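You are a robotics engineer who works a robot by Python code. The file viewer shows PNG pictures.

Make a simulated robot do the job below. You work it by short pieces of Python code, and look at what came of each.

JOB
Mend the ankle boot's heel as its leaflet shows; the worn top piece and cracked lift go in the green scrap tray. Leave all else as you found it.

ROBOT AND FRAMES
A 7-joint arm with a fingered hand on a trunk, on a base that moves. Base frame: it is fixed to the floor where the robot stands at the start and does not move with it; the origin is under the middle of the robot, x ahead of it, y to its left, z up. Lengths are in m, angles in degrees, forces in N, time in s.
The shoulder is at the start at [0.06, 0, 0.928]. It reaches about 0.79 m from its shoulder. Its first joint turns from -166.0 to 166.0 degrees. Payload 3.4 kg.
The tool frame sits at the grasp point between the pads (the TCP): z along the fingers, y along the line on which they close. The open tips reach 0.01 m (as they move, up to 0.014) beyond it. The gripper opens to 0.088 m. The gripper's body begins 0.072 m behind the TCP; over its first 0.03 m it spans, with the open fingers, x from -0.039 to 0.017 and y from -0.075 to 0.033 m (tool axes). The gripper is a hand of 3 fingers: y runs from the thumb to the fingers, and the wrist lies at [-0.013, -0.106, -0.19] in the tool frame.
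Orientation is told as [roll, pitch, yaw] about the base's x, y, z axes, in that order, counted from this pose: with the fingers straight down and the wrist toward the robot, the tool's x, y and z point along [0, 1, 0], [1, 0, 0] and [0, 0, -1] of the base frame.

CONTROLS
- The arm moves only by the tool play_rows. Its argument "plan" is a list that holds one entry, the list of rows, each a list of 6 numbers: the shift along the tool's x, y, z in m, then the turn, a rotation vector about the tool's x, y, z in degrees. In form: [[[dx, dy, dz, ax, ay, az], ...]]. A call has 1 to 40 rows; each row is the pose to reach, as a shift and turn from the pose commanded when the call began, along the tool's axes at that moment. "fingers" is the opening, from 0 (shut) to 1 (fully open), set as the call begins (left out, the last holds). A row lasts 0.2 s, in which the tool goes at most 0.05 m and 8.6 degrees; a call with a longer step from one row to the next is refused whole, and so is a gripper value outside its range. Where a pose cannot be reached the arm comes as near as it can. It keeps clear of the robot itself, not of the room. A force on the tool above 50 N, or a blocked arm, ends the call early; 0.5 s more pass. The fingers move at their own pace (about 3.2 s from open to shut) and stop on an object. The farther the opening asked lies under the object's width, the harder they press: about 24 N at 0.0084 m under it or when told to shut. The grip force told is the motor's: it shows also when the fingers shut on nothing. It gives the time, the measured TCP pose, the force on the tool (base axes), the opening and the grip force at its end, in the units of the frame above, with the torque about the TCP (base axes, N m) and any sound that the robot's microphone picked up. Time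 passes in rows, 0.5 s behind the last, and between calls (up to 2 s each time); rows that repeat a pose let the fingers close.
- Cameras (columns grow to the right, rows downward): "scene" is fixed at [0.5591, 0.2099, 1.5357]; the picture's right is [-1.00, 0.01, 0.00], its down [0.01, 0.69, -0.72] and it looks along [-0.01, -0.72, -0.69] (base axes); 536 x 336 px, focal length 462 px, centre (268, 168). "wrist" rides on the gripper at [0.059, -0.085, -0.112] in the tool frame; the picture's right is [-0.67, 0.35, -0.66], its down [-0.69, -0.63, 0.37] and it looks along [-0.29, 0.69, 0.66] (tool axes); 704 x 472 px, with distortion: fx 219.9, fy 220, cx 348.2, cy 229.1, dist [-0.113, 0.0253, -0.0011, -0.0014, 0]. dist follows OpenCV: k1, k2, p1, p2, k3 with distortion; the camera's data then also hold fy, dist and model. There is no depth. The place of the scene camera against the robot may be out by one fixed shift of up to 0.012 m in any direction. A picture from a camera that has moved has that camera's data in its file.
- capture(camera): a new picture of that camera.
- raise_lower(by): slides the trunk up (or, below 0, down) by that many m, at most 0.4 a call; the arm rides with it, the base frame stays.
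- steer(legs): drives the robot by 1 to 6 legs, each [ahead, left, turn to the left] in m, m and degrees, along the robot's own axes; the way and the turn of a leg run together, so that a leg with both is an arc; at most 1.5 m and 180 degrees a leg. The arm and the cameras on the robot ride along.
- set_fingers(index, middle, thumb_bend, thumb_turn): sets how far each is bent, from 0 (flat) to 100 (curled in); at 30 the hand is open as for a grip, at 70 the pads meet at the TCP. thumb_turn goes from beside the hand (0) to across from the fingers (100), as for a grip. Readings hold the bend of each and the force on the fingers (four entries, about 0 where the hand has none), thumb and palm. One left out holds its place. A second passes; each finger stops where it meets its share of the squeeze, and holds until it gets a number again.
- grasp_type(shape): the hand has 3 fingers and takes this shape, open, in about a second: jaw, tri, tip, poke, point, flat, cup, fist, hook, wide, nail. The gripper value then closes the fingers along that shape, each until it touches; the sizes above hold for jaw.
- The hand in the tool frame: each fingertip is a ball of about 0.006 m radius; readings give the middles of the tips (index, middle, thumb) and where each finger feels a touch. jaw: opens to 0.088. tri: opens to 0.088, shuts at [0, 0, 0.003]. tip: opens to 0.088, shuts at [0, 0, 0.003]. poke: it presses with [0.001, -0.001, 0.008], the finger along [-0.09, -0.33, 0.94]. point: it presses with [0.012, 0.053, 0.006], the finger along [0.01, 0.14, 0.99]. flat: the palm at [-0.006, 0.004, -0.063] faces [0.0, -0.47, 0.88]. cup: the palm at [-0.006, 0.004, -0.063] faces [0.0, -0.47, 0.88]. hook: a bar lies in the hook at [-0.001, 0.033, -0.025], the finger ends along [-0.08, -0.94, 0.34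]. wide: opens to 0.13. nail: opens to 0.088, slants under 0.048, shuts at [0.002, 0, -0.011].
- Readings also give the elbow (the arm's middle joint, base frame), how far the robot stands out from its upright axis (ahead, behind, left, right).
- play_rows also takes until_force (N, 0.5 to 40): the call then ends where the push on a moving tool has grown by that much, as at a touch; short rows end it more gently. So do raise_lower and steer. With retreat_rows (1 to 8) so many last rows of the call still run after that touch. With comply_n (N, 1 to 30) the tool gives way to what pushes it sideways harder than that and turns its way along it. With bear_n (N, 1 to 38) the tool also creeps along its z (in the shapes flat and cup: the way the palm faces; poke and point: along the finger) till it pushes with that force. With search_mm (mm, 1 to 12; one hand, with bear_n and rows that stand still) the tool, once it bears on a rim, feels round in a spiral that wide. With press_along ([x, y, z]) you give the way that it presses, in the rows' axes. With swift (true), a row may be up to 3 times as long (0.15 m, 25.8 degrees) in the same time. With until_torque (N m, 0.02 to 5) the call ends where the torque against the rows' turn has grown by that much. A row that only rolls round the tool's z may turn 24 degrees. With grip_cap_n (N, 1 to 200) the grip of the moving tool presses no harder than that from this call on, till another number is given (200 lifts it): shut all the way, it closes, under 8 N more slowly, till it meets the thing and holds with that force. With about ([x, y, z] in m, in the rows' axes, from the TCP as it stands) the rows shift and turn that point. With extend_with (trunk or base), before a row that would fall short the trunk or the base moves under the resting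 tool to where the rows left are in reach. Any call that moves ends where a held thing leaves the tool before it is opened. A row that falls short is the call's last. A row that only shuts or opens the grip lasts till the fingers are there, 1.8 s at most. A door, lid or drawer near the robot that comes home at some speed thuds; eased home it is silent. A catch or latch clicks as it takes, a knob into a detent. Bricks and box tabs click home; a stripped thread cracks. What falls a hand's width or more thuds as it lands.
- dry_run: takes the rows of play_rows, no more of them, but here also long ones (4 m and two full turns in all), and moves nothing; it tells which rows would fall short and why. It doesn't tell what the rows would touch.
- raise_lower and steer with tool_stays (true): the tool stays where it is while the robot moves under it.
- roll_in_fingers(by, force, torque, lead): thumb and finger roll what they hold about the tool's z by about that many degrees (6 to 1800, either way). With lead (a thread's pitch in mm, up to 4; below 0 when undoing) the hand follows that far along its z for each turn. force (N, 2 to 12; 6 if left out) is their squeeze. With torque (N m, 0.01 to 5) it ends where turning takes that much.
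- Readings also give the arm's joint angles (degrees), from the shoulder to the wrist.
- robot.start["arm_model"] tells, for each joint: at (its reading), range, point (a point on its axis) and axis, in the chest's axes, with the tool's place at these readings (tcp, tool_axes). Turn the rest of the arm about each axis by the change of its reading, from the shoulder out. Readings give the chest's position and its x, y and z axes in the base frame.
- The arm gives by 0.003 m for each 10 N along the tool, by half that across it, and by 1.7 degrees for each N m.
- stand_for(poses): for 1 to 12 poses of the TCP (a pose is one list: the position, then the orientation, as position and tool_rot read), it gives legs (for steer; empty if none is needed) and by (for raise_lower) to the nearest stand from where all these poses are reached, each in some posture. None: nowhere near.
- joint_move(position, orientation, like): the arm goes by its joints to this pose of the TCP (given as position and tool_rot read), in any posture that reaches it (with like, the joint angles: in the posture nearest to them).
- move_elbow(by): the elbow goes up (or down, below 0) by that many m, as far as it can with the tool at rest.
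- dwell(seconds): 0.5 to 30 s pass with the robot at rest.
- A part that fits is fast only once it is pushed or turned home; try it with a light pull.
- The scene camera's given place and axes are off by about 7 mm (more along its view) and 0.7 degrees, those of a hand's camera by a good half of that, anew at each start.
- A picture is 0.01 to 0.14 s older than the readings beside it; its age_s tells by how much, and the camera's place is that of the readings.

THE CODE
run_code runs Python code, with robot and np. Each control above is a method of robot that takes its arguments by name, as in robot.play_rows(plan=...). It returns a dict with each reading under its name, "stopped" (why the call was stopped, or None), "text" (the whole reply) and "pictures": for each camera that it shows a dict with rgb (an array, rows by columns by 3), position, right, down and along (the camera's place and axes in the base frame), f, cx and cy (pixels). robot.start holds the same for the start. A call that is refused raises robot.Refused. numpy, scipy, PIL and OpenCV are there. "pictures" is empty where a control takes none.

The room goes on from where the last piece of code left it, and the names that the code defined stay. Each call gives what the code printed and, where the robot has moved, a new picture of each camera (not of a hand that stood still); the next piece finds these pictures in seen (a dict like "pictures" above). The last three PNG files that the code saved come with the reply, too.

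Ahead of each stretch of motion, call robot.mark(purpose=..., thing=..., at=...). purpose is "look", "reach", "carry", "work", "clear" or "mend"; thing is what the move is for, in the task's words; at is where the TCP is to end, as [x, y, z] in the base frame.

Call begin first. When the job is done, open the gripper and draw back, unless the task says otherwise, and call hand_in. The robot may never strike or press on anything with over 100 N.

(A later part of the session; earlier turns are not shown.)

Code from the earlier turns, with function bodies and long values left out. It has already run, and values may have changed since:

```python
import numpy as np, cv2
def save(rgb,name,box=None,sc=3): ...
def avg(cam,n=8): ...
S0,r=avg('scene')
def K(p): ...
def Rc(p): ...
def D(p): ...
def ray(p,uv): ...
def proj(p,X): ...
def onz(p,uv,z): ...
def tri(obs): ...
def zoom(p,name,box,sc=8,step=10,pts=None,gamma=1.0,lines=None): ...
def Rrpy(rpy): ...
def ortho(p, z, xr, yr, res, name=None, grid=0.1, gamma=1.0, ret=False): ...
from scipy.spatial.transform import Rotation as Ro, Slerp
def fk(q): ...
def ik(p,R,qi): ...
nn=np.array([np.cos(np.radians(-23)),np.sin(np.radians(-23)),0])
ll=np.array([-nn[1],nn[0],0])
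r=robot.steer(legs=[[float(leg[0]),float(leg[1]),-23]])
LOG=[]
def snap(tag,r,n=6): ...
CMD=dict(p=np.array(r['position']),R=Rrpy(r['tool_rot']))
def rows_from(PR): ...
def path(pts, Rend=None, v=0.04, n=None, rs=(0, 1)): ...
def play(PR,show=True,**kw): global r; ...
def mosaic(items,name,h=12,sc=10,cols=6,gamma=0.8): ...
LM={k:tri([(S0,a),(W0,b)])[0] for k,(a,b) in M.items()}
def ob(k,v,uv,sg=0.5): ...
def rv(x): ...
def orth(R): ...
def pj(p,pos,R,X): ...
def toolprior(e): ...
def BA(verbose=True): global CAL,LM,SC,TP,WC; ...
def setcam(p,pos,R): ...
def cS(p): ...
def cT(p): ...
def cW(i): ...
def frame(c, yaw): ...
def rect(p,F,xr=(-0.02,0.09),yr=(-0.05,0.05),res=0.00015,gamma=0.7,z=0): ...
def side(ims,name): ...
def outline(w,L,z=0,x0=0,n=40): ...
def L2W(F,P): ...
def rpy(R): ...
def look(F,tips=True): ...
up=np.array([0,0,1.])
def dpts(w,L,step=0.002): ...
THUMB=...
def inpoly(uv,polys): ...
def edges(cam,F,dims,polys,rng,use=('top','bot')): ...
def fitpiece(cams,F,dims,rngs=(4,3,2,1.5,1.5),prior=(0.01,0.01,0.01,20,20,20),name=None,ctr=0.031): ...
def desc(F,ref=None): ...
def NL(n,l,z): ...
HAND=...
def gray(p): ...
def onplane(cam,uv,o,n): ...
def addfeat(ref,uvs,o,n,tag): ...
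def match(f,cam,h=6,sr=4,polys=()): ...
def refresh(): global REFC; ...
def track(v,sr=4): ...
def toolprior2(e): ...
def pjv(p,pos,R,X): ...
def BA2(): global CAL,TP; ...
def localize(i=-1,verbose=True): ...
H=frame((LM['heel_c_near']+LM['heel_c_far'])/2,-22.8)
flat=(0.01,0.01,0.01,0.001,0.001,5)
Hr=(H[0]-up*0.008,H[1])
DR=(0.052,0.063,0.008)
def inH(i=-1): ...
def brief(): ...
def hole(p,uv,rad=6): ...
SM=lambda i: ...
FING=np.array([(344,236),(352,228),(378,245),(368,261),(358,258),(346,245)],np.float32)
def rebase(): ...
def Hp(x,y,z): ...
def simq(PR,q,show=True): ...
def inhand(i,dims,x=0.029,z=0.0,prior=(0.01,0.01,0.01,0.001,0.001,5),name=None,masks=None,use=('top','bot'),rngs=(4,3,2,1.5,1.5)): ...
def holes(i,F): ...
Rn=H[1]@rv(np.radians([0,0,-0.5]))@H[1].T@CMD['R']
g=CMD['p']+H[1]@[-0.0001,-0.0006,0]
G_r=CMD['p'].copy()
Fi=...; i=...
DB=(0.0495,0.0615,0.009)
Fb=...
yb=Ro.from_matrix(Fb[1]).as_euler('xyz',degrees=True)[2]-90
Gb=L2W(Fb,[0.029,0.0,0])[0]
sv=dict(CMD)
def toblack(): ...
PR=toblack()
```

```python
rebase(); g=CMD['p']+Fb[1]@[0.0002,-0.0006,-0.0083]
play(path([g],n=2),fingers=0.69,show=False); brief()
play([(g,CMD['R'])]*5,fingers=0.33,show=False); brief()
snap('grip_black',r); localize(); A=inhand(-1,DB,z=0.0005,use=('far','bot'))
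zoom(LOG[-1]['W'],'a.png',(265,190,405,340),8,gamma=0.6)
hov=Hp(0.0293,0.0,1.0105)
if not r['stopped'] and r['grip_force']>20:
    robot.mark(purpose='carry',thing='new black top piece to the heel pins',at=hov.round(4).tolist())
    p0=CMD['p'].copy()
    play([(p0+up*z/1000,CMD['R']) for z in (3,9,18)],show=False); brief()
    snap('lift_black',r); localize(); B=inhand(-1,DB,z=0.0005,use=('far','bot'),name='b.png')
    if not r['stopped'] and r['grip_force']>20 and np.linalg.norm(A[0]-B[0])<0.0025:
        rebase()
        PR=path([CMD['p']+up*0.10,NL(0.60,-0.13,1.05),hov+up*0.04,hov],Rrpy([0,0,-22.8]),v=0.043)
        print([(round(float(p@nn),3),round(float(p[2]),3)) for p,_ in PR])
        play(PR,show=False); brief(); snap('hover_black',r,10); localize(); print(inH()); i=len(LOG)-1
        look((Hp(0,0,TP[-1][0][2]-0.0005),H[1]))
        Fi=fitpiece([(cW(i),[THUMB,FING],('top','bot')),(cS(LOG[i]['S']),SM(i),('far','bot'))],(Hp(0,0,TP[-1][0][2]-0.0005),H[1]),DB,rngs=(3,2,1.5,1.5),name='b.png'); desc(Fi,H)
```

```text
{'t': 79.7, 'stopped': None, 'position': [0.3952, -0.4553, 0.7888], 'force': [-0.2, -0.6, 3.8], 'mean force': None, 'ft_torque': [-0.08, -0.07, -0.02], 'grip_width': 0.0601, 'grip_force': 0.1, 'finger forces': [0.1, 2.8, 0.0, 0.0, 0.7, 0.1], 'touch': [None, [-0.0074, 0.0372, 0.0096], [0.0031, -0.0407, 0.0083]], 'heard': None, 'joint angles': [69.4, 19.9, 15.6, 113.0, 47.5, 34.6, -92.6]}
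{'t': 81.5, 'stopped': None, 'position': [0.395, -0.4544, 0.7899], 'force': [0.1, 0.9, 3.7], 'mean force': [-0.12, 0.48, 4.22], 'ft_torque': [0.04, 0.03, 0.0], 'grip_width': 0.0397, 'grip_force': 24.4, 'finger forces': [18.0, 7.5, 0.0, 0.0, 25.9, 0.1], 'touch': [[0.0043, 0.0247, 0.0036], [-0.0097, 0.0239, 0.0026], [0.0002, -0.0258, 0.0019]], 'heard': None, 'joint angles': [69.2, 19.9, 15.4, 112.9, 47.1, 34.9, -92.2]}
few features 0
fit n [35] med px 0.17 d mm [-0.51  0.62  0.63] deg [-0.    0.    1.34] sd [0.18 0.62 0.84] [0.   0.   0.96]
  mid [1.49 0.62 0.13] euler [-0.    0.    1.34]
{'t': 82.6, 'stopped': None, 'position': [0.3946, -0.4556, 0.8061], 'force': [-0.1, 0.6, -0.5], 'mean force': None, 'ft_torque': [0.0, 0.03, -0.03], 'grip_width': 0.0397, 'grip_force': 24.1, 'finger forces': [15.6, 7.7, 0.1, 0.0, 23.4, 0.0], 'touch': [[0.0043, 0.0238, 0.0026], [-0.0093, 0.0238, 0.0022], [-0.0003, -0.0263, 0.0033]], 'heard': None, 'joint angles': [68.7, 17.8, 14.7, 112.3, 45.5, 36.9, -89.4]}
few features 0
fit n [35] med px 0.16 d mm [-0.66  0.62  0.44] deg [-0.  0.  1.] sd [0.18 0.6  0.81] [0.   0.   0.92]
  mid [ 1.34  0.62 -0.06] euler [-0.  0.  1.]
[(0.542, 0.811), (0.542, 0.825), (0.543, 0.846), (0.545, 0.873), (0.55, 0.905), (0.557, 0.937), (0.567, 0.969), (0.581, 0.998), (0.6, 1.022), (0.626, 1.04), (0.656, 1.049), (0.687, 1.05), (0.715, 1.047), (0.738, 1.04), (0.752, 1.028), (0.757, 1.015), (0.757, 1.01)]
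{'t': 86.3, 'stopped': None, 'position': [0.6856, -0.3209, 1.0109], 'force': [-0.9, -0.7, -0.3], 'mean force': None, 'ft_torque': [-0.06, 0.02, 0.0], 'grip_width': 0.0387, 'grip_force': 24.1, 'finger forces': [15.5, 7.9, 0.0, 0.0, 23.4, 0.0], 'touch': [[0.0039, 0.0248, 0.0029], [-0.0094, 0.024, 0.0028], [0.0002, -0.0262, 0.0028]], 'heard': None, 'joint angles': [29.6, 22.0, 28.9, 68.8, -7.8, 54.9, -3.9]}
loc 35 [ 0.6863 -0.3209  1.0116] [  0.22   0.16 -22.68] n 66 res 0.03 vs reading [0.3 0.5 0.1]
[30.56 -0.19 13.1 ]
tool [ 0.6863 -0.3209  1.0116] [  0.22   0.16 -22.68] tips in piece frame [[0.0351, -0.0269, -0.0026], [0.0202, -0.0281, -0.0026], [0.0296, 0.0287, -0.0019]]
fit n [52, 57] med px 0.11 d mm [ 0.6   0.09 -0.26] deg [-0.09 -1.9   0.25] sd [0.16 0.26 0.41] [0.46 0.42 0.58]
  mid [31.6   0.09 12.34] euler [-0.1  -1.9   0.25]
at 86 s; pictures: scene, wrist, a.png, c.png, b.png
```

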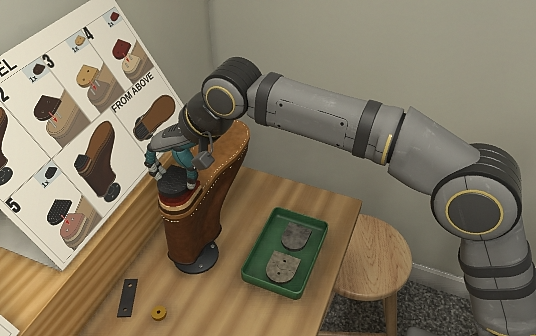

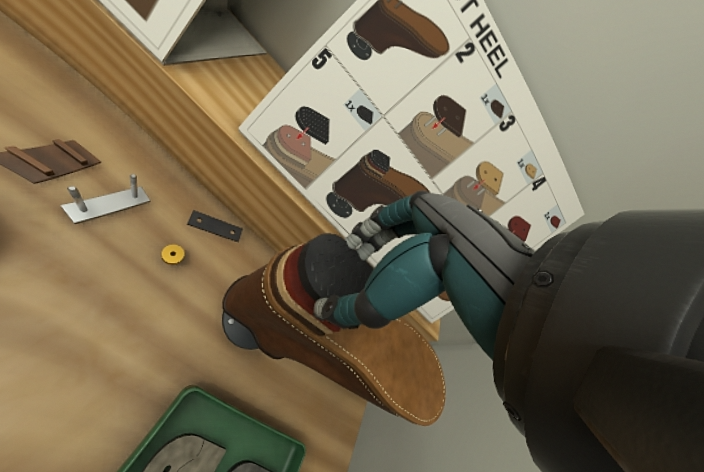

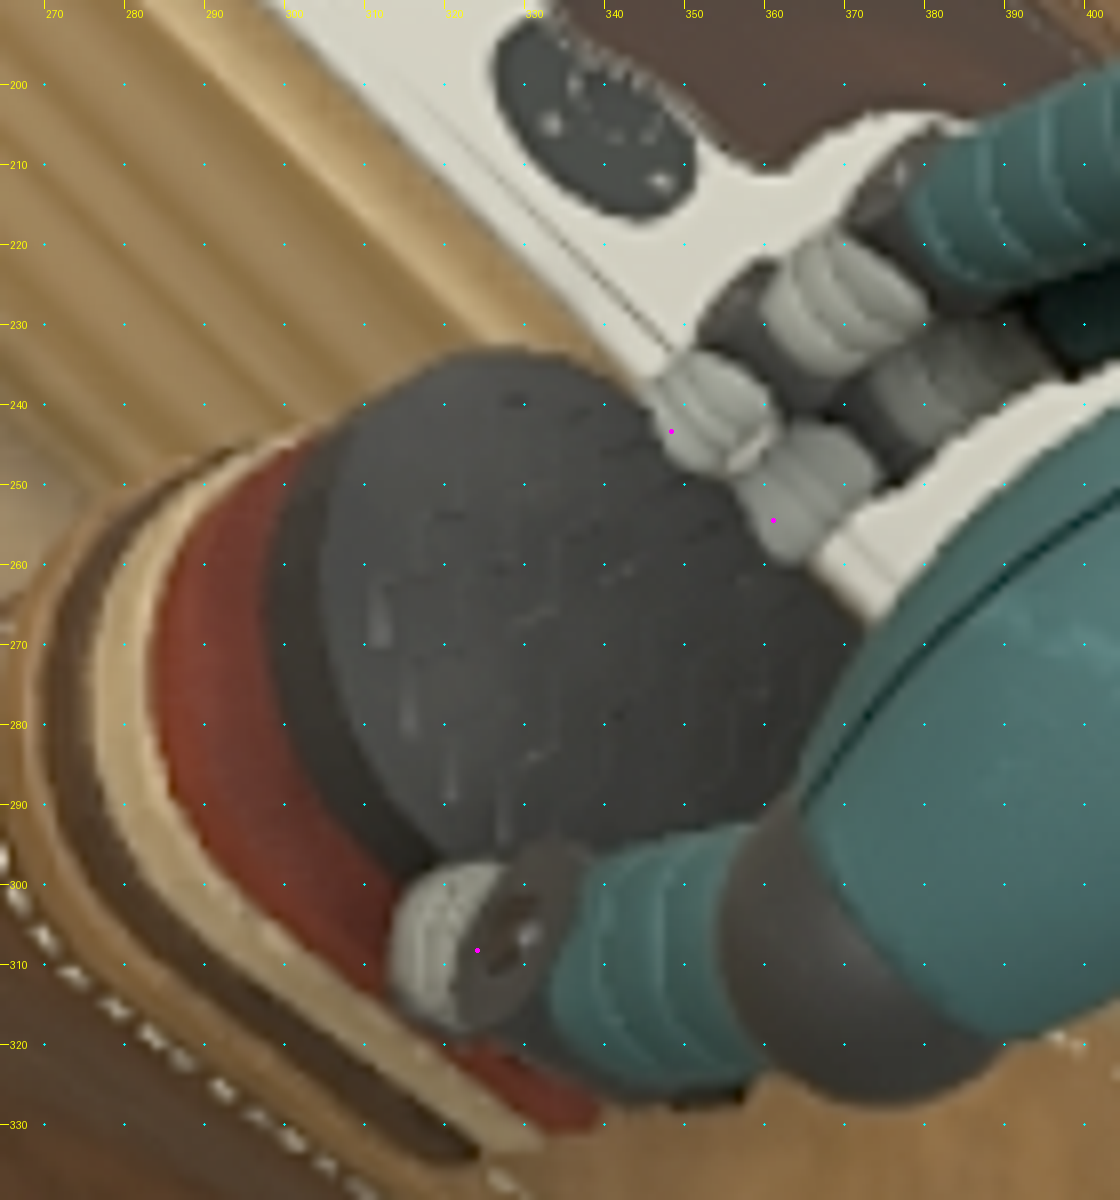

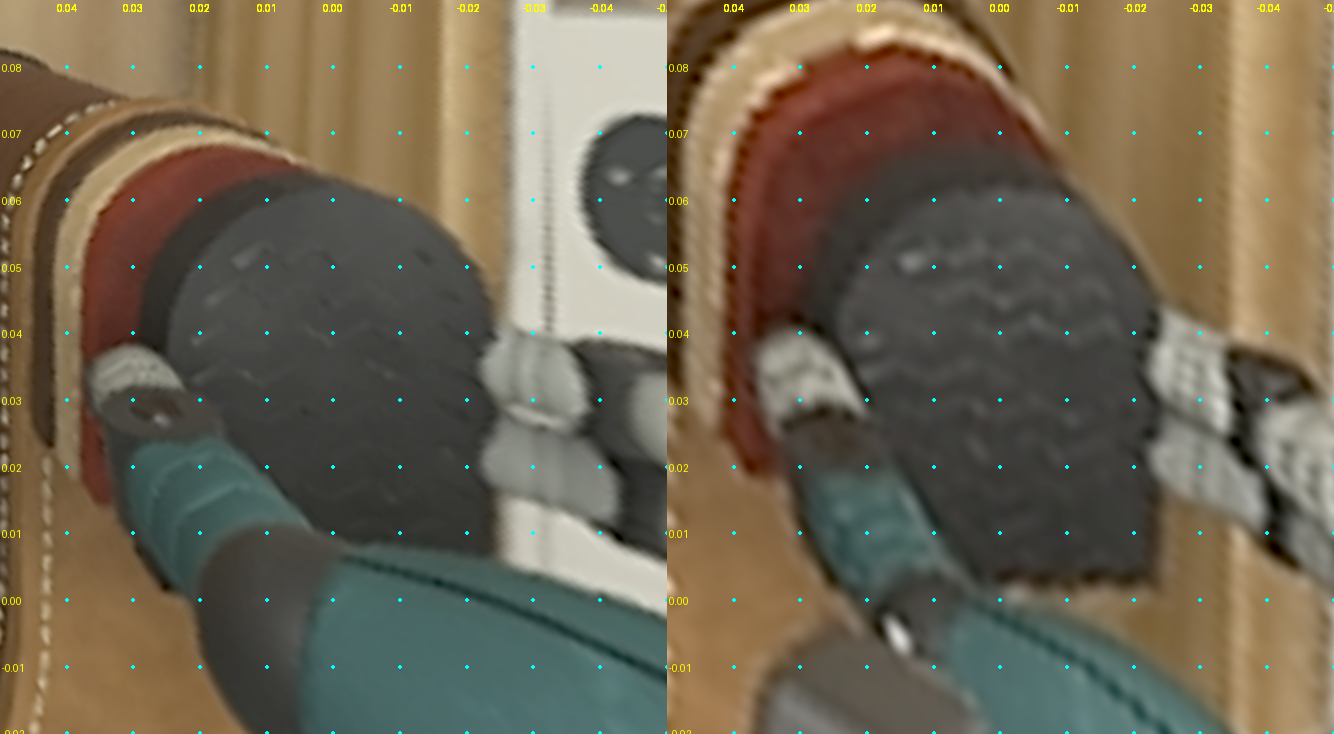

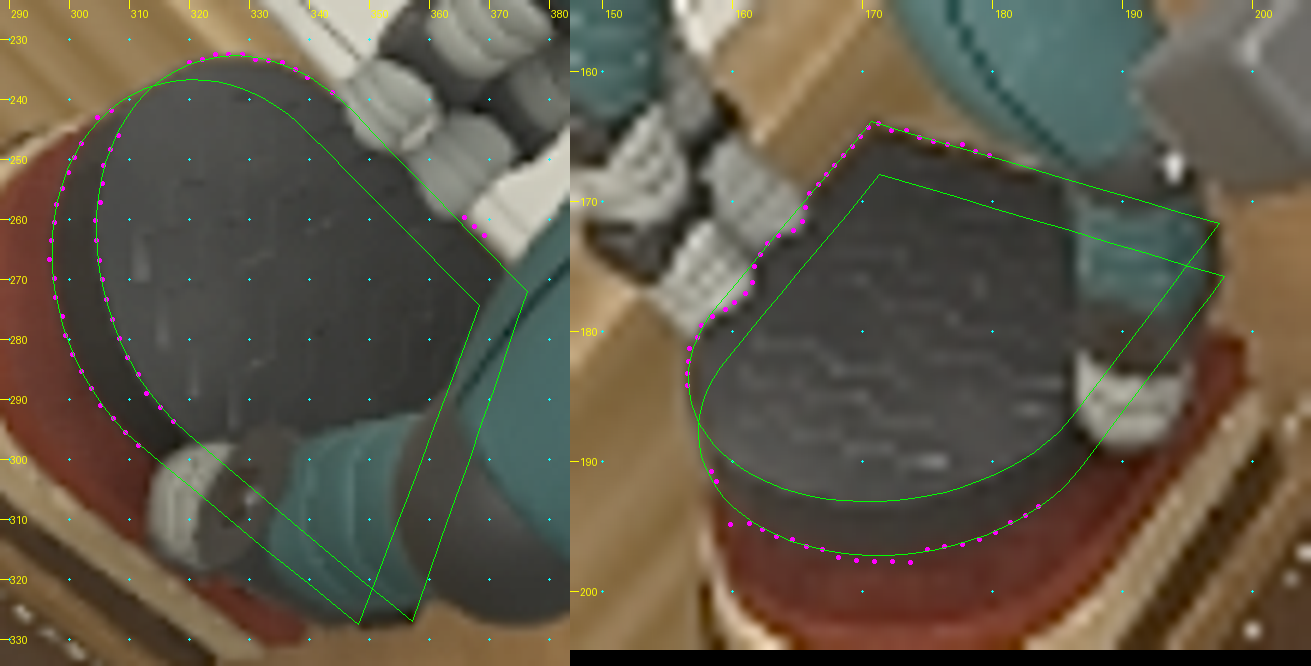

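```python
SF=lambda i:[proj(cS(S0),TP[i][0]+np.array([[0.012,0.018,0],[0.012,0.04,0],[-0.016,0.04,0],[-0.016,0.018,0]])@TP[i][1].T)]
for dims in[(0.0495,0.0615,0.009),(0.049,0.061,0.009),(0.049,0.0605,0.009)]:
    print(dims)
    for i,z in((3,0.999),(4,0.999),(35,1.011)):
        for pr in((0.01,0.01,0.01,20,20,20),flat):
            Fi=fitpiece([(cW(i),[THUMB,FING],('top','bot')),(cS(LOG[i]['S']),SM(i)+SF(i),('top','bot'))],(Hp(0,0,z),H[1]),dims,rngs=(2,1.5,1.5),prior=pr); print(i,end=''); desc(Fi,H)
side([rect(cW(i),(Hp(0,0,z),H[1]),(-0.01,0.075),(-0.035,0.04),0.00018,gamma=0.5) for i,z in((4,0.999),(35,1.011))]+[rect(cS(LOG[i]['S']),(Hp(0,0,z),H[1]),(-0.01,0.075),(-0.035,0.04),0.00018,gamma=0.5) for i,z in((4,0.999),(35,1.011))],'c.png')
```

```text
(0.0495, 0.0615, 0.009)
fit n [51, 59] med px 0.18 d mm [ 0.12 -0.42 -0.34] deg [-0.65 -0.02 -0.26] sd [0.16 0.29 0.43] [0.53 0.48 0.59]
3  mid [31.12 -0.42  0.14] euler [-0.65 -0.02 -0.26]
fit n [51, 58] med px 0.19 d mm [ 0.28 -0.22 -0.04] deg [-0.    0.    0.07] sd [0.13 0.26 0.37] [0.  0.  0.5]
3  mid [31.28 -0.22  0.44] euler [-0.    0.    0.07]
fit n [51, 59] med px 0.12 d mm [ 0.28 -0.42 -0.21] deg [-0.83 -0.09 -0.71] sd [0.15 0.29 0.42] [0.53 0.44 0.57]
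4  mid [31.28 -0.42  0.27] euler [-0.83 -0.09 -0.71]
fit n [51, 60] med px 0.2 d mm [ 0.4  -0.16  0.1 ] deg [-0.    0.   -0.14] sd [0.13 0.25 0.36] [0.   0.   0.49]
4  mid [31.4  -0.16  0.58] euler [-0.    0.   -0.14]
fit n [52, 60] med px 0.11 d mm [ 0.55 -0.1  -0.34] deg [-0.37 -1.75  0.3 ] sd [0.15 0.23 0.36] [0.46 0.4  0.67]
35  mid [31.55 -0.1  12.14] euler [-0.38 -1.75  0.3 ]
fit n [52, 62] med px 0.2 d mm [ 0.56 -0.13  0.1 ] deg [ 0.   -0.    1.24] sd [0.13 0.25 0.34] [0.  0.  0.7]
35  mid [31.56 -0.13 12.58] euler [ 0.   -0.    1.24]
(0.049, 0.061, 0.009)
fit n [51, 61] med px 0.19 d mm [ 0.65 -0.3  -0.15] deg [-1.27  0.19 -0.37] sd [0.16 0.31 0.44] [0.54 0.49 0.59]
3  mid [31.65 -0.3   0.33] euler [-1.27  0.19 -0.37]
fit n [51, 59] med px 0.2 d mm [0.89 0.02 0.27] deg [-0.    0.    0.63] sd [0.15 0.31 0.42] [0.   0.   0.53]
3  mid [31.89  0.02  0.75] euler [-0.    0.    0.63]
fit n [51, 60] med px 0.18 d mm [ 0.77 -0.45 -0.22] deg [-1.43 -0.07 -0.74] sd [0.15 0.31 0.44] [0.55 0.49 0.64]
4  mid [31.77 -0.45  0.26] euler [-1.43 -0.08 -0.74]
fit n [52, 59] med px 0.2 d mm [1.06 0.1  0.49] deg [-0.    0.    0.31] sd [0.14 0.29 0.4 ] [0.   0.   0.52]
4  mid [32.06  0.1   0.97] euler [-0.    0.    0.31]
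fit n [52, 60] med px 0.12 d mm [ 1.08  0.07 -0.09] deg [-0.93 -1.58  0.23] sd [0.15 0.24 0.37] [0.48 0.42 0.63]
35  mid [32.08  0.07 12.39] euler [-0.93 -1.58  0.24]
fit n [52, 62] med px 0.19 d mm [1.17 0.04 0.32] deg [-0.   -0.    1.47] sd [0.14 0.22 0.32] [0.   0.   0.82]
35  mid [32.17  0.04 12.8 ] euler [-0.   -0.    1.47]
(0.049, 0.0605, 0.009)
fit n [51, 61] med px 0.19 d mm [ 1.2  -0.15  0.09] deg [-1.14  0.58 -0.69] sd [0.17 0.32 0.45] [0.54 0.52 0.63]
3  mid [32.2  -0.15  0.57] euler [-1.14  0.57 -0.69]
fit n [52, 60] med px 0.2 d mm [1.39 0.   0.24] deg [-0.    0.    0.76] sd [0.14 0.29 0.4 ] [0.   0.   0.51]
3  mid [32.39  0.    0.72] euler [-0.    0.    0.76]
fit n [52, 62] med px 0.19 d mm [ 1.31 -0.3  -0.01] deg [-1.41  0.16 -1.04] sd [0.15 0.31 0.45] [0.54 0.52 0.69]
4  mid [32.31 -0.3   0.47] euler [-1.42  0.15 -1.05]
fit n [53, 59] med px 0.21 d mm [1.58 0.15 0.56] deg [-0.    0.    0.34] sd [0.14 0.3  0.41] [0.  0.  0.5]
4  mid [32.58  0.15  1.04] euler [-0.    0.    0.34]
fit n [52, 61] med px 0.15 d mm [1.62 0.2  0.16] deg [-0.9  -1.18 -0.19] sd [0.15 0.24 0.37] [0.47 0.43 0.64]
35  mid [32.62  0.2  12.64] euler [-0.9  -1.18 -0.18]
fit n [53, 60] med px 0.19 d mm [1.76 0.35 0.66] deg [-0.  -0.   0.6] sd [0.13 0.22 0.33] [0.   0.   1.09]
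35  mid [32.76  0.35 13.14] euler [-0.  -0.   0.6]
at 86 s; pictures: c.png
```

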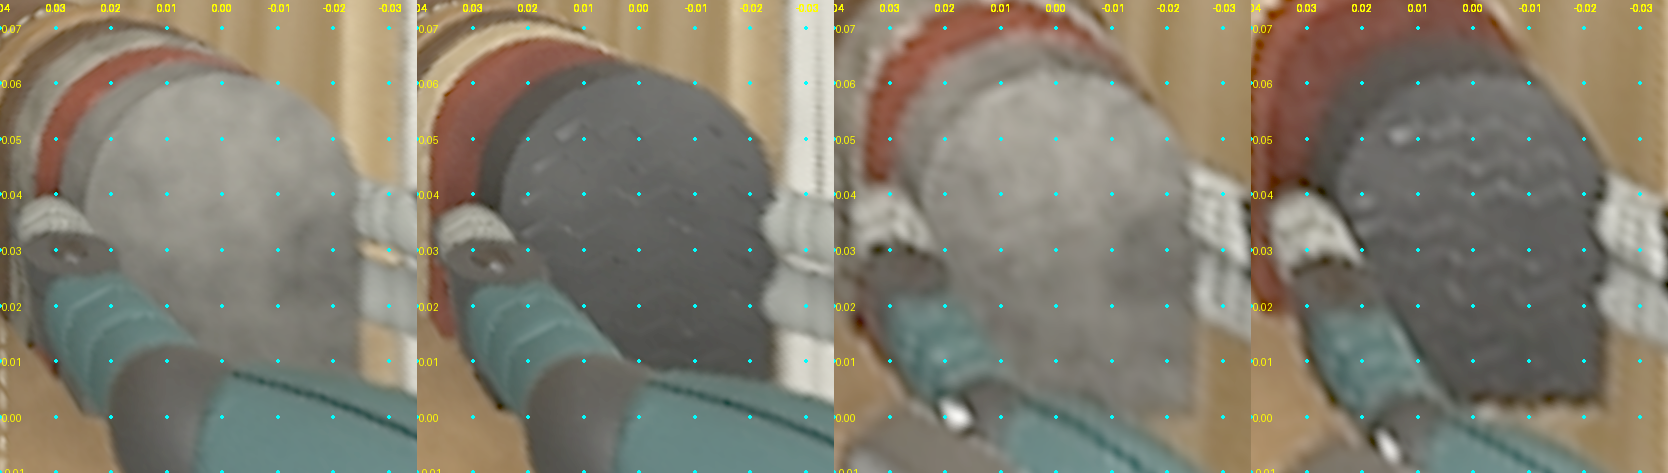

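```python
def fitb(i=-1,name=None,z=None):
    if i<0: i+=len(LOG)
    F=fitpiece([(cW(i),[THUMB,FING],('top','bot')),(cS(LOG[i]['S']),SM(i)+SF(i),('top','bot'))],(Hp(0,0,z or TP[i][0][2]-0.0005),H[1]),DB,rngs=(3,2,1.5,1.5),name=name); desc(F,H); return F
rebase()
Rn=H[1]@rv(np.radians([0,1.1,-0.6]))@H[1].T@CMD['R']; g=CMD['p']+H[1]@[-0.0003,-0.0003,-0.006]
robot.mark(purpose='work',thing='new black top piece onto the pins',at=[*g[:2].round(4).tolist(),0.999])
play(path([g],Rn,n=3),show=False); brief()
snap('near_black',r,8); localize(); print(inH()); Fi=fitb(name='b.png')
```

```text
{'t': 87.3, 'stopped': None, 'position': [0.6877, -0.3211, 1.0058], 'force': [-0.1, 0.2, 0.3], 'mean force': None, 'ft_torque': [0.02, 0.03, -0.01], 'grip_width': 0.0387, 'grip_force': 24.2, 'finger forces': [15.3, 8.0, 0.1, 0.0, 23.3, 0.0], 'touch': [[0.0039, 0.0242, 0.0027], [-0.0101, 0.0244, 0.0031], [-0.0007, -0.0264, 0.0027]], 'heard': None, 'joint angles': [28.8, 21.8, 28.3, 70.0, -9.3, 53.7, -2.9]}
loc 36 [ 0.6868 -0.3218  1.0056] [ -0.83   0.21 -23.15] n 66 res 0.03 vs reading [-0.5 -0.4 -0.5]
[29.94 -1.06  7.07]
fit n [52, 61] med px 0.1 d mm [-0.04 -0.78 -0.24] deg [-0.2  -0.76 -0.28] sd [0.16 0.23 0.34] [0.43 0.37 0.49]
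  mid [30.96 -0.78  6.33] euler [-0.19 -0.76 -0.28]
at 87 s; pictures: scene, wrist, b.png
```

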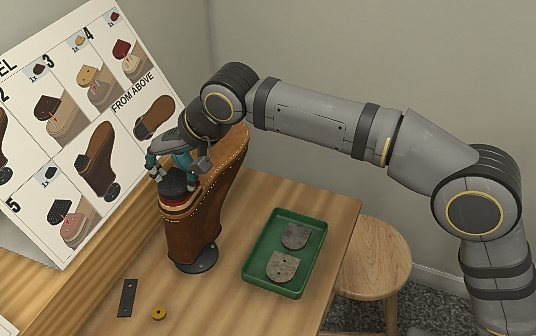

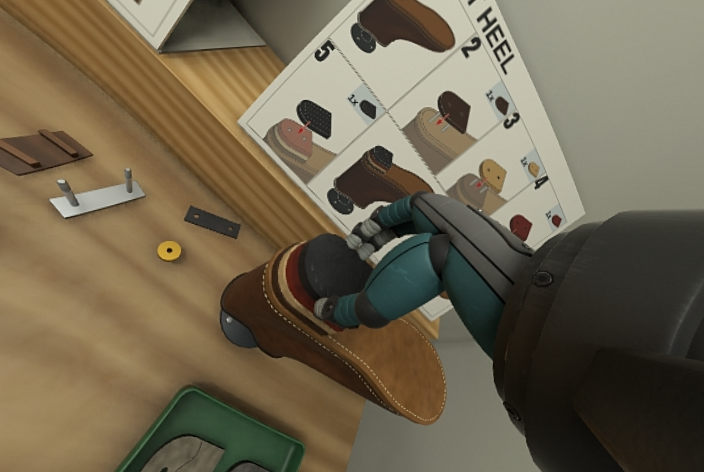

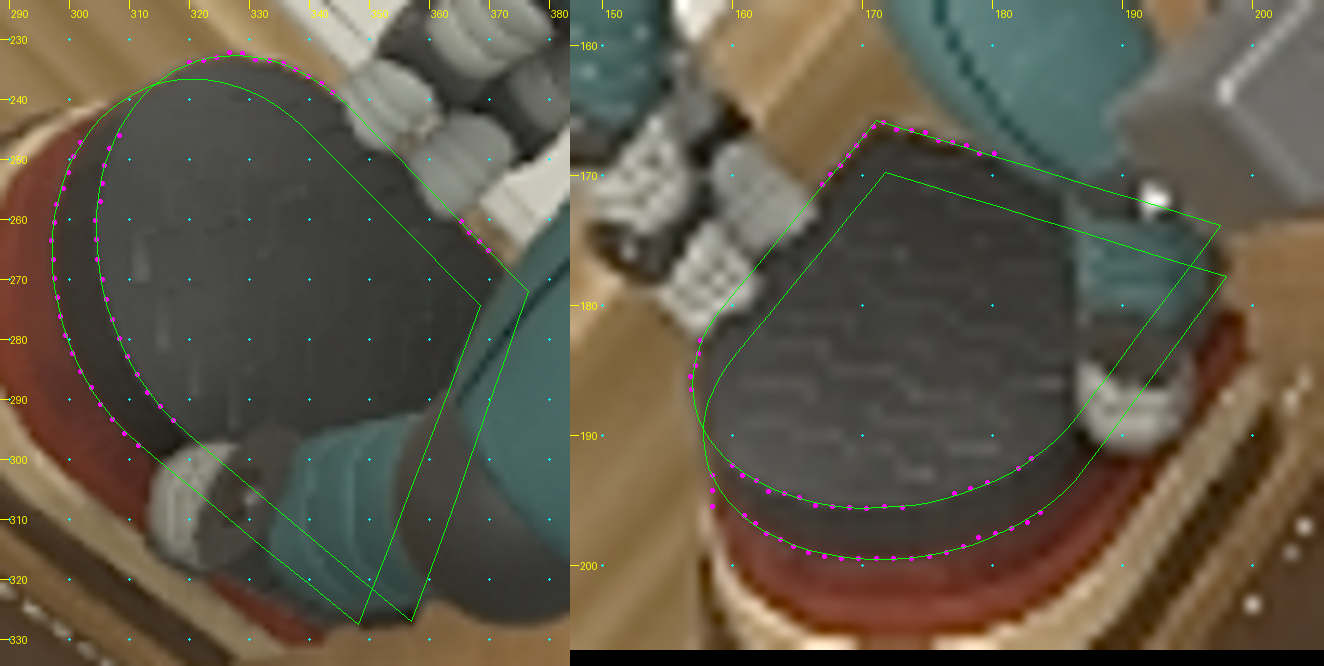

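```python
rebase(); g=CMD['p']+H[1]@[0.0002,0.0003,0]
play([(g-up*z/1000,CMD['R']) for z in (1.5,3,4.5,6,7.5,9)],until_force=6,show=False); brief(); print(r['text'][-60:])
snap('insert_black',r,8); localize(); print(inH()); look((Hp(0,0,0.999),H[1])); Fi=fitb(name='b.png')
```

```text
{'t': 88.9, 'stopped': None, 'position': [0.6856, -0.3215, 0.9989], 'force': [3.2, -0.3, 3.8], 'mean force': None, 'ft_torque': [-0.02, -0.02, 0.0], 'grip_width': 0.0387, 'grip_force': 24.1, 'finger forces': [16.5, 9.0, 0.0, 0.0, 22.5, 0.0], 'touch': [[0.0049, 0.0241, 0.0039], [-0.0101, 0.024, 0.0031], [-0.0008, -0.026, 0.003]], 'heard': 'snap', 'joint angles': [29.2, 21.1, 28.2, 72.3, -9.0, 51.7, -3.1]}
0.3935, 0.9193, -0.0006], [0.0001, 0.0006, 1.0]]
heard: snap
loc 37 [ 0.6864 -0.3213  0.999 ] [ -1.08  -0.2  -23.1 ] n 64 res 0.03 vs reading [ 0.3  0.7 -0.4]
[30.21 -0.43  0.47]
tool [ 0.6864 -0.3213  0.999 ] [ -1.08  -0.2  -23.1 ] tips in piece frame [[0.0345, -0.0272, -0.003], [0.0196, -0.0283, -0.0027], [0.0302, 0.0292, -0.0031]]
fit n [53, 63] med px 0.1 d mm [ 0.09 -0.43  0.18] deg [-0.66 -0.34  0.24] sd [0.16 0.25 0.37] [0.47 0.38 0.5 ]
  mid [31.09 -0.43  0.16] euler [-0.66 -0.34  0.24]
at 89 s; pictures: scene, wrist, a.png, c.png, b.png
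```

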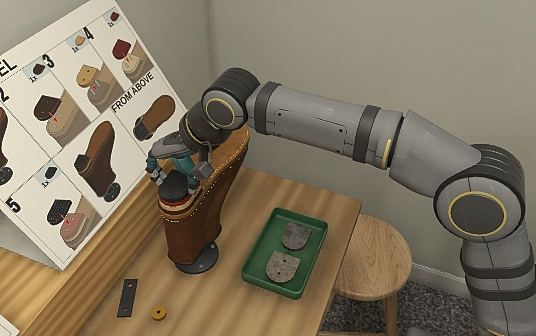

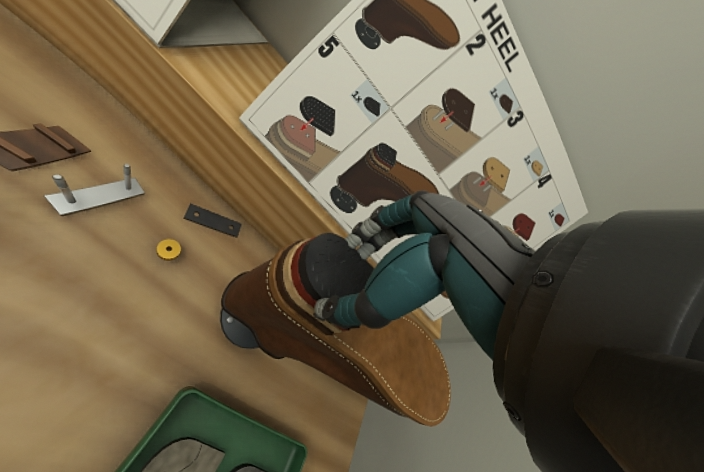

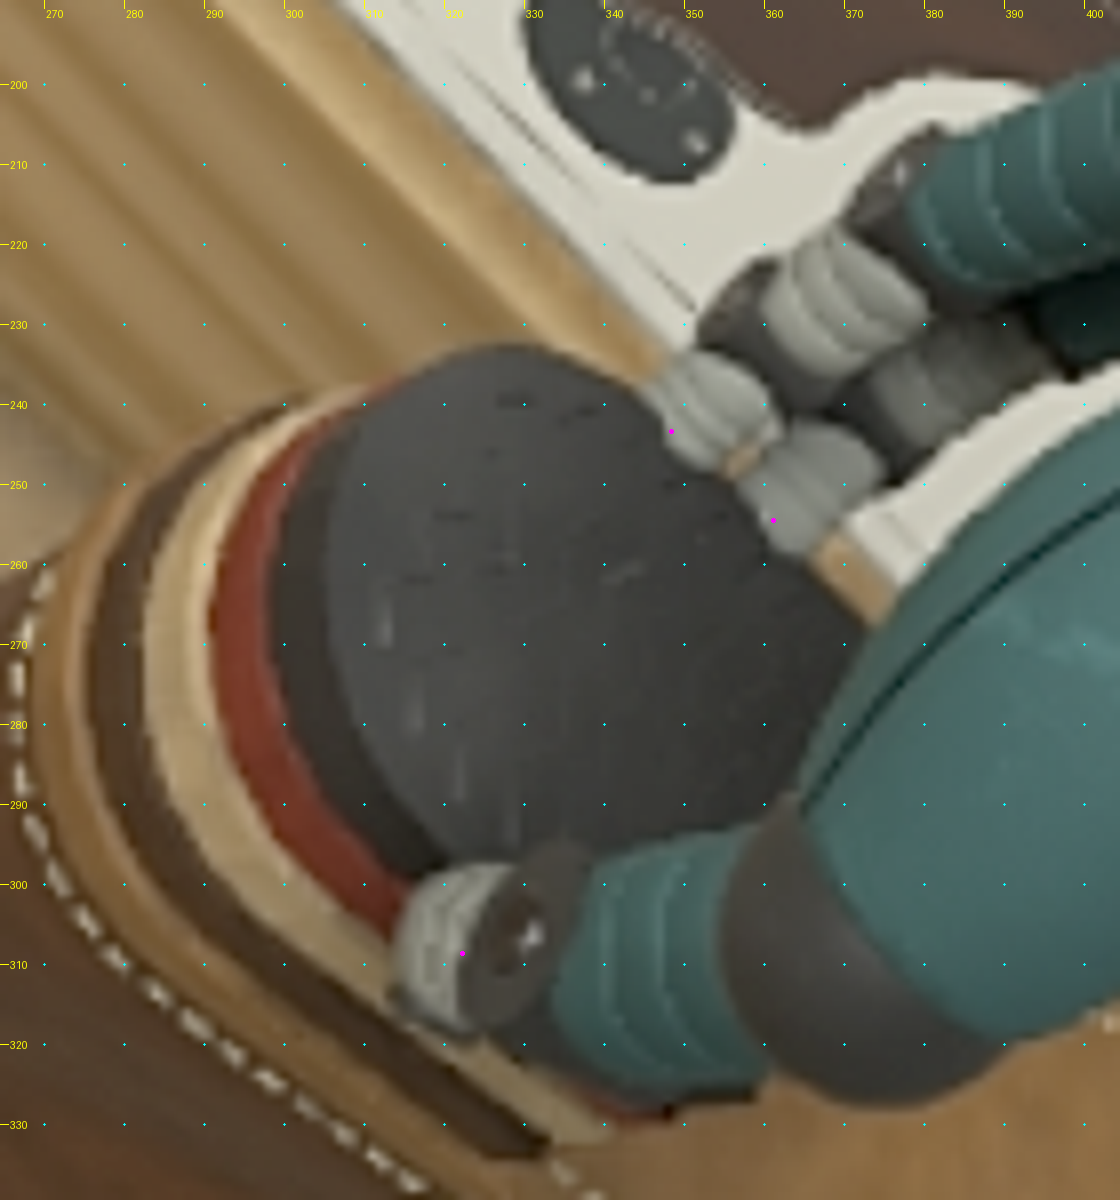

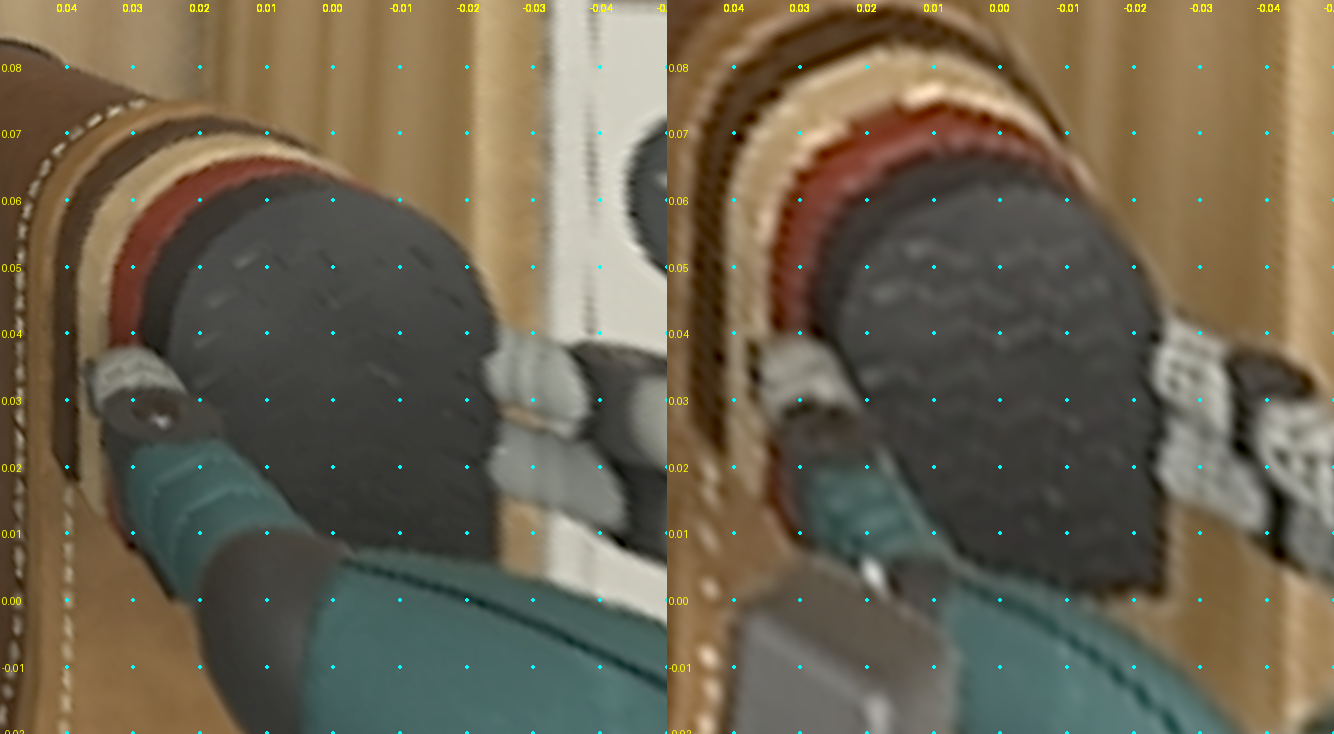

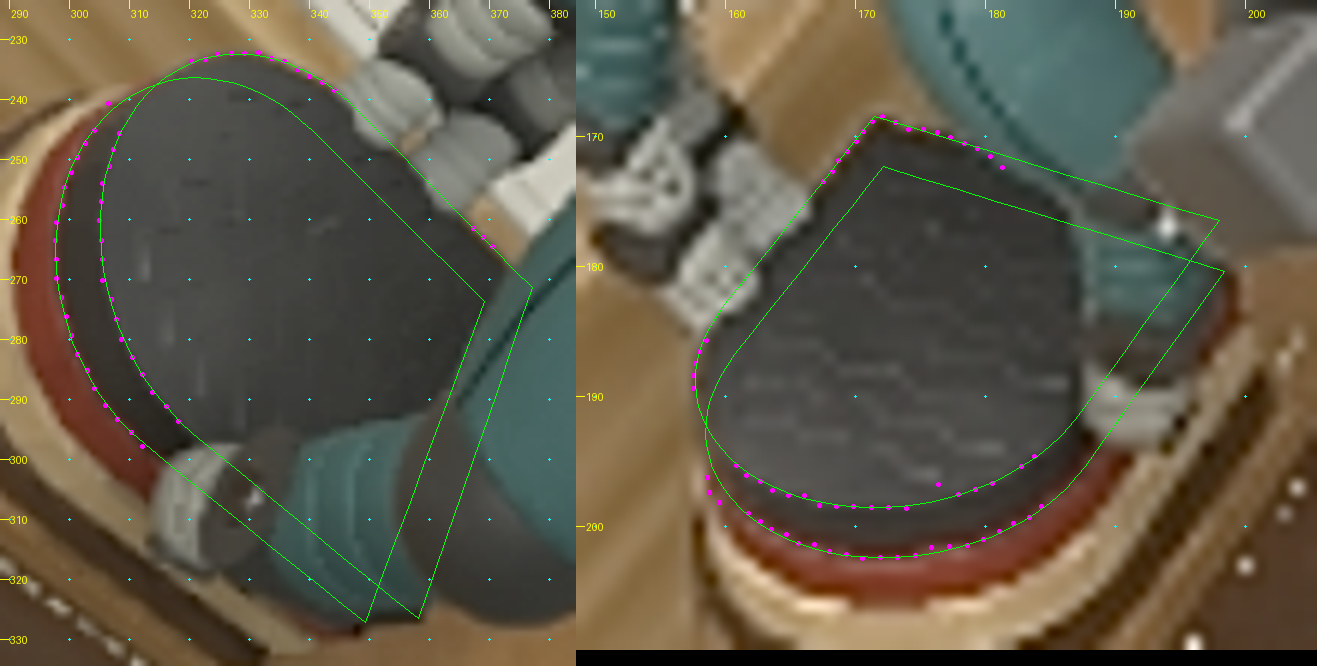

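```python
G_b=CMD['p']+np.array([0.0006,-0.0001,0])
robot.mark(purpose='work',thing='new black top piece (press home)',at=[*G_b[:2].round(4).tolist(),0.998])
play([(G_b-up*z/1000,CMD['R']) for z in (2,4,5.5)],show=False); brief()
snap('press_black',r); localize(); print(inH()); Fi=fitb(z=0.999)
robot.mark(purpose='work',thing='new black top piece (light pull to check)',at=[*G_b[:2].round(4).tolist(),1.0])
play([(G_b+up*z/1000,CMD['R']) for z in (-2,1,2.4,3,3,3)],show=False); brief()
snap('pull_black',r); localize(); print(inH()); Fi=fitb(z=0.999,name='b.png')
```

```text
{'t': 89.8, 'stopped': None, 'position': [0.6859, -0.3211, 0.9979], 'force': [2.3, -0.9, 13.1], 'mean force': None, 'ft_torque': [-0.03, 0.0, -0.16], 'grip_width': 0.0388, 'grip_force': 23.7, 'finger forces': [16.9, 9.5, 0.1, 0.0, 23.9, 0.0], 'touch': [[0.0059, 0.0248, 0.0045], [-0.0091, 0.024, 0.003], [-0.0005, -0.0258, 0.0028]], 'heard': None, 'joint angles': [29.0, 21.0, 28.0, 72.7, -9.2, 51.1, -2.6]}
loc 38 [ 0.6862 -0.322   0.9979] [ -1.12  -0.45 -23.4 ] n 65 res 0.03 vs reading [-0.3  0.  -0.4]
[29.55 -0.57 -0.62]
fit n [50, 63] med px 0.1 d mm [ 0.03 -0.45 -0.37] deg [-0.8  -0.26  0.14] sd [0.16 0.27 0.38] [0.46 0.38 0.54]
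  mid [31.03 -0.45  0.11] euler [-0.8  -0.26  0.15]
{'t': 91.1, 'stopped': None, 'position': [0.6863, -0.3214, 0.9989], 'force': [2.1, -1.0, 0.3], 'mean force': [1.12, -0.42, 0.7], 'ft_torque': [-0.01, -0.02, -0.1], 'grip_width': 0.0388, 'grip_force': 24.5, 'finger forces': [16.4, 8.7, 0.0, 0.0, 24.0, 0.1], 'touch': [[0.0052, 0.0244, 0.0037], [-0.0091, 0.0238, 0.0034], [-0.0008, -0.0263, 0.0027]], 'heard': None, 'joint angles': [28.9, 21.3, 28.0, 71.8, -9.2, 52.2, -2.8]}
loc 39 [ 0.6865 -0.3215  0.9992] [ -1.05   0.01 -23.27] n 67 res 0.03 vs reading [-0.2  0.3 -0.3]
[30.09 -0.64  0.72]
fit n [53, 62] med px 0.1 d mm [ 0.32 -0.17  0.02] deg [-0.56 -0.21  0.16] sd [0.17 0.26 0.38] [0.45 0.37 0.5 ]
  mid [31.32 -0.17  0.5 ] euler [-0.56 -0.21  0.16]
at 91 s; pictures: scene, wrist, b.png
```

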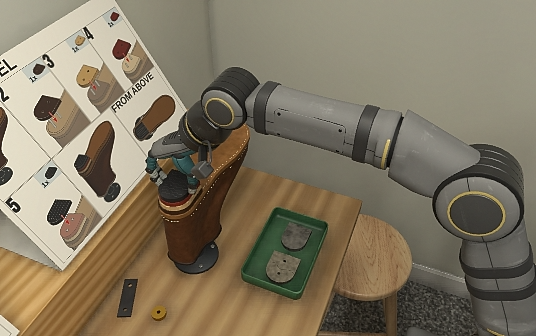

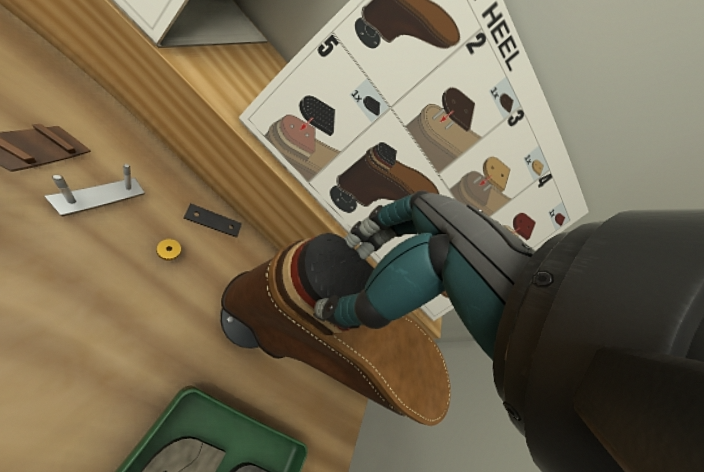

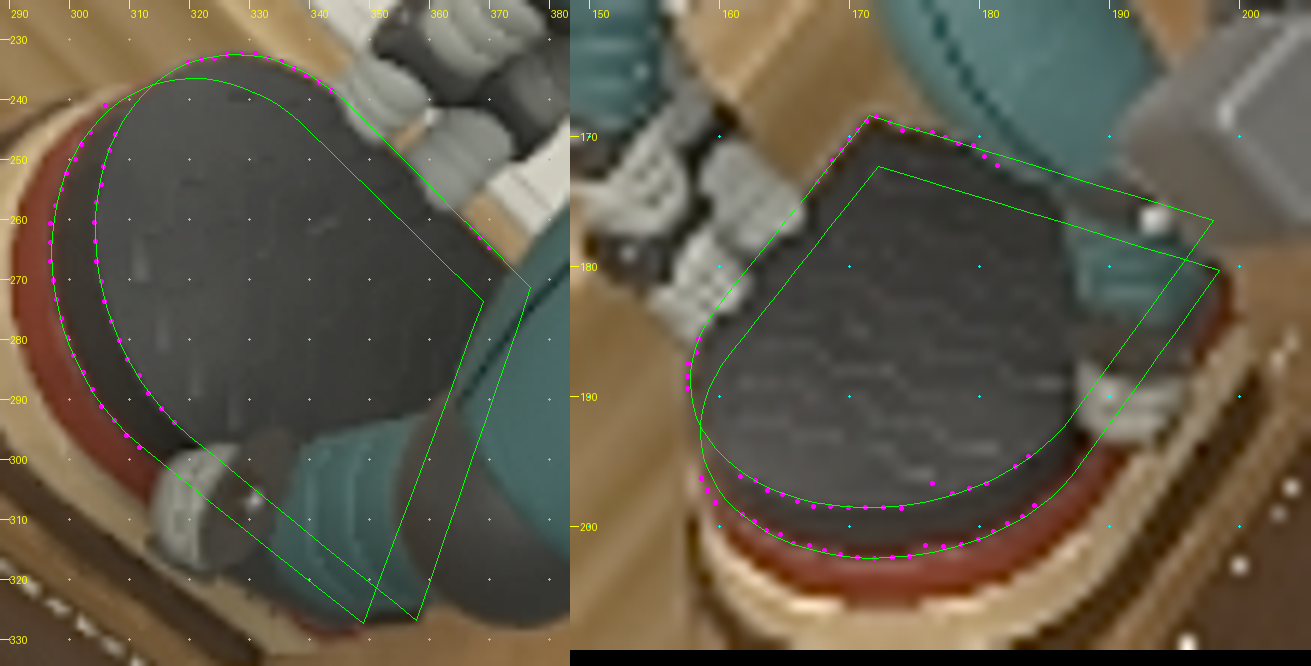

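```python
g=CMD['p'].copy()
play([(g+up*z/1000,CMD['R']) for z in (1.2,2.2,2.2,2.2)],show=False); brief()
snap('pull_black2',r); localize(); print(inH()); Fi=fitb(z=0.999,name='b.png')
```

```text
{'t': 92.0, 'stopped': None, 'position': [0.6865, -0.3216, 0.9994], 'force': [-0.6, -0.4, -3.5], 'mean force': [0.39, -0.41, -2.27], 'ft_torque': [0.0, -0.05, -0.09], 'grip_width': 0.0385, 'grip_force': 24.0, 'finger forces': [16.1, 7.9, 0.0, 0.0, 24.5, 0.0], 'touch': [[0.0046, 0.0243, 0.0034], [-0.0093, 0.0232, 0.0029], [-0.0006, -0.0261, 0.0032]], 'heard': None, 'joint angles': [28.8, 21.4, 28.0, 71.5, -9.2, 52.5, -2.8]}
loc 40 [ 0.6867 -0.3217  0.9999] [ -1.05   0.13 -23.25] n 63 res 0.03 vs reading [-0.3  0.5  0.3]
[30.01 -0.85  1.36]
fit n [49, 60] med px 0.1 d mm [ 0.12 -0.38 -0.27] deg [-0.67 -0.2   0.01] sd [0.16 0.26 0.37] [0.44 0.39 0.51]
  mid [31.12 -0.38  0.21] euler [-0.67 -0.2   0.01]
at 92 s; pictures: scene, wrist, b.png
```

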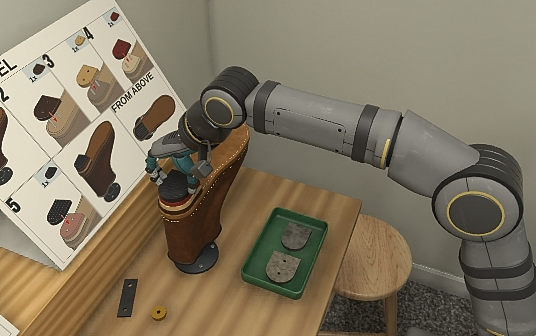

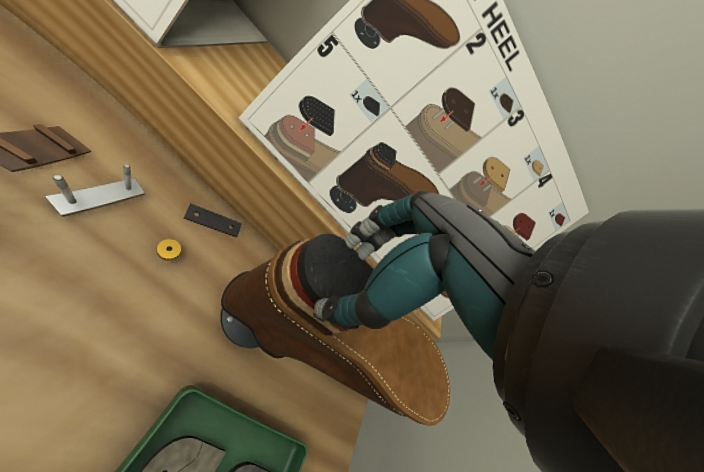

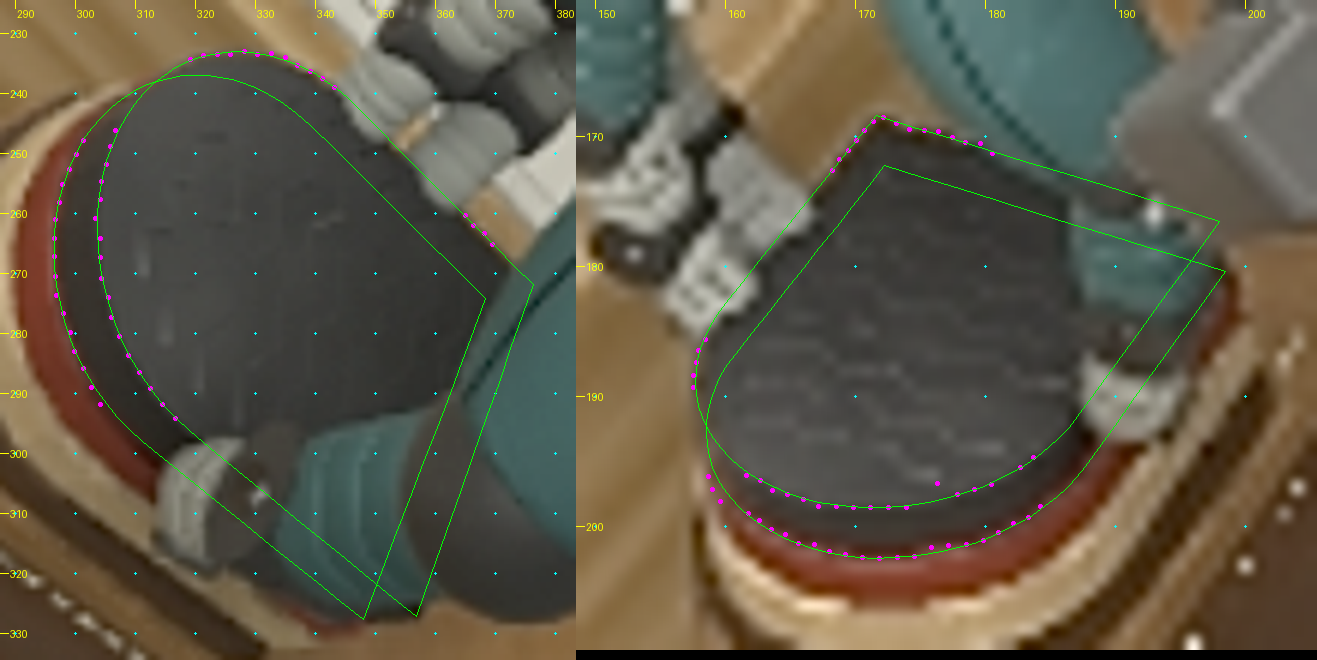

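```python
end=NL(0.58,-0.06,1.10)
robot.mark(purpose='clear',thing='mended boot heel',at=end.round(4).tolist())
play([(CMD['p'],CMD['R'])]*2,fingers=0.8,show=False); brief()
if r['grip_width']>0.06 and not r.get('heard'):
    CMD['p']=np.array(r['position'])
    play(path([CMD['p']+up*0.09,end],Rrpy([0,0,-23]),v=0.04),fingers=1.0,show=False); brief()
snap('end',r,10); localize(); i=len(LOG)-1
F=fitpiece([(cW(i),[HAND],('far','bot')),(cS(LOG[i]['S']),[],('top','bot'))],(Hp(0,0,0.999),H[1]),DB,rngs=(2,1.5,1.5)); desc(F,H)
zoom(LOG[i]['S'],'a.png',(100,110,380,336),5,step=50,gamma=0.8)
c=proj(cW(i),Hp(0.03,0,0.985))[0]; zoom(LOG[i]['W'],'b.png',(c[0]-50,c[1]-50,c[0]+50,c[1]+50),10,step=50,gamma=0.7)
df=np.abs(LOG[i]['S']['rgb'].astype(int)-S0['rgb']).clip(0,85).astype(np.uint8)*3; save(df,'c.png',None,2)
```

```text
{'t': 93.6, 'stopped': None, 'position': [0.6866, -0.3217, 0.9993], 'force': [0.0, 0.4, 0.6], 'mean force': [-0.05, -0.35, -1.21], 'ft_torque': [0.02, 0.04, -0.01], 'grip_width': 0.0711, 'grip_force': 0.0, 'finger forces': [0.1, 0.1, 0.0, 0.1, 0.0, 0.0], 'touch': None, 'heard': None, 'joint angles': [28.8, 21.4, 28.0, 71.3, -9.2, 52.7, -2.9]}
{'t': 95.9, 'stopped': None, 'position': [0.5091, -0.28, 1.1008], 'force': [0.0, 0.3, 0.3], 'mean force': None, 'ft_torque': [-0.03, -0.01, -0.01], 'grip_width': 0.0832, 'grip_force': 0.1, 'finger forces': [0.0, 0.0, 0.1, 0.1, 0.0, 0.0], 'touch': None, 'heard': None, 'joint angles': [47.7, -15.2, 19.7, 91.4, 22.4, 69.7, -28.7]}
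loc 41 [ 0.5102 -0.2798  1.1019] [ -0.24  -0.23 -23.11] n 61 res 0.04 vs reading [ 0.9 -0.2  0.6]
fit n [94, 134] med px 0.1 d mm [ 0.28 -0.28  0.13] deg [ 0.11  0.26 -0.19] sd [0.15 0.2  0.23] [0.31 0.3  0.38]
  mid [31.28 -0.28  0.61] euler [ 0.11  0.26 -0.19]
at 96 s; pictures: scene, wrist, a.png, b.png, c.png
```

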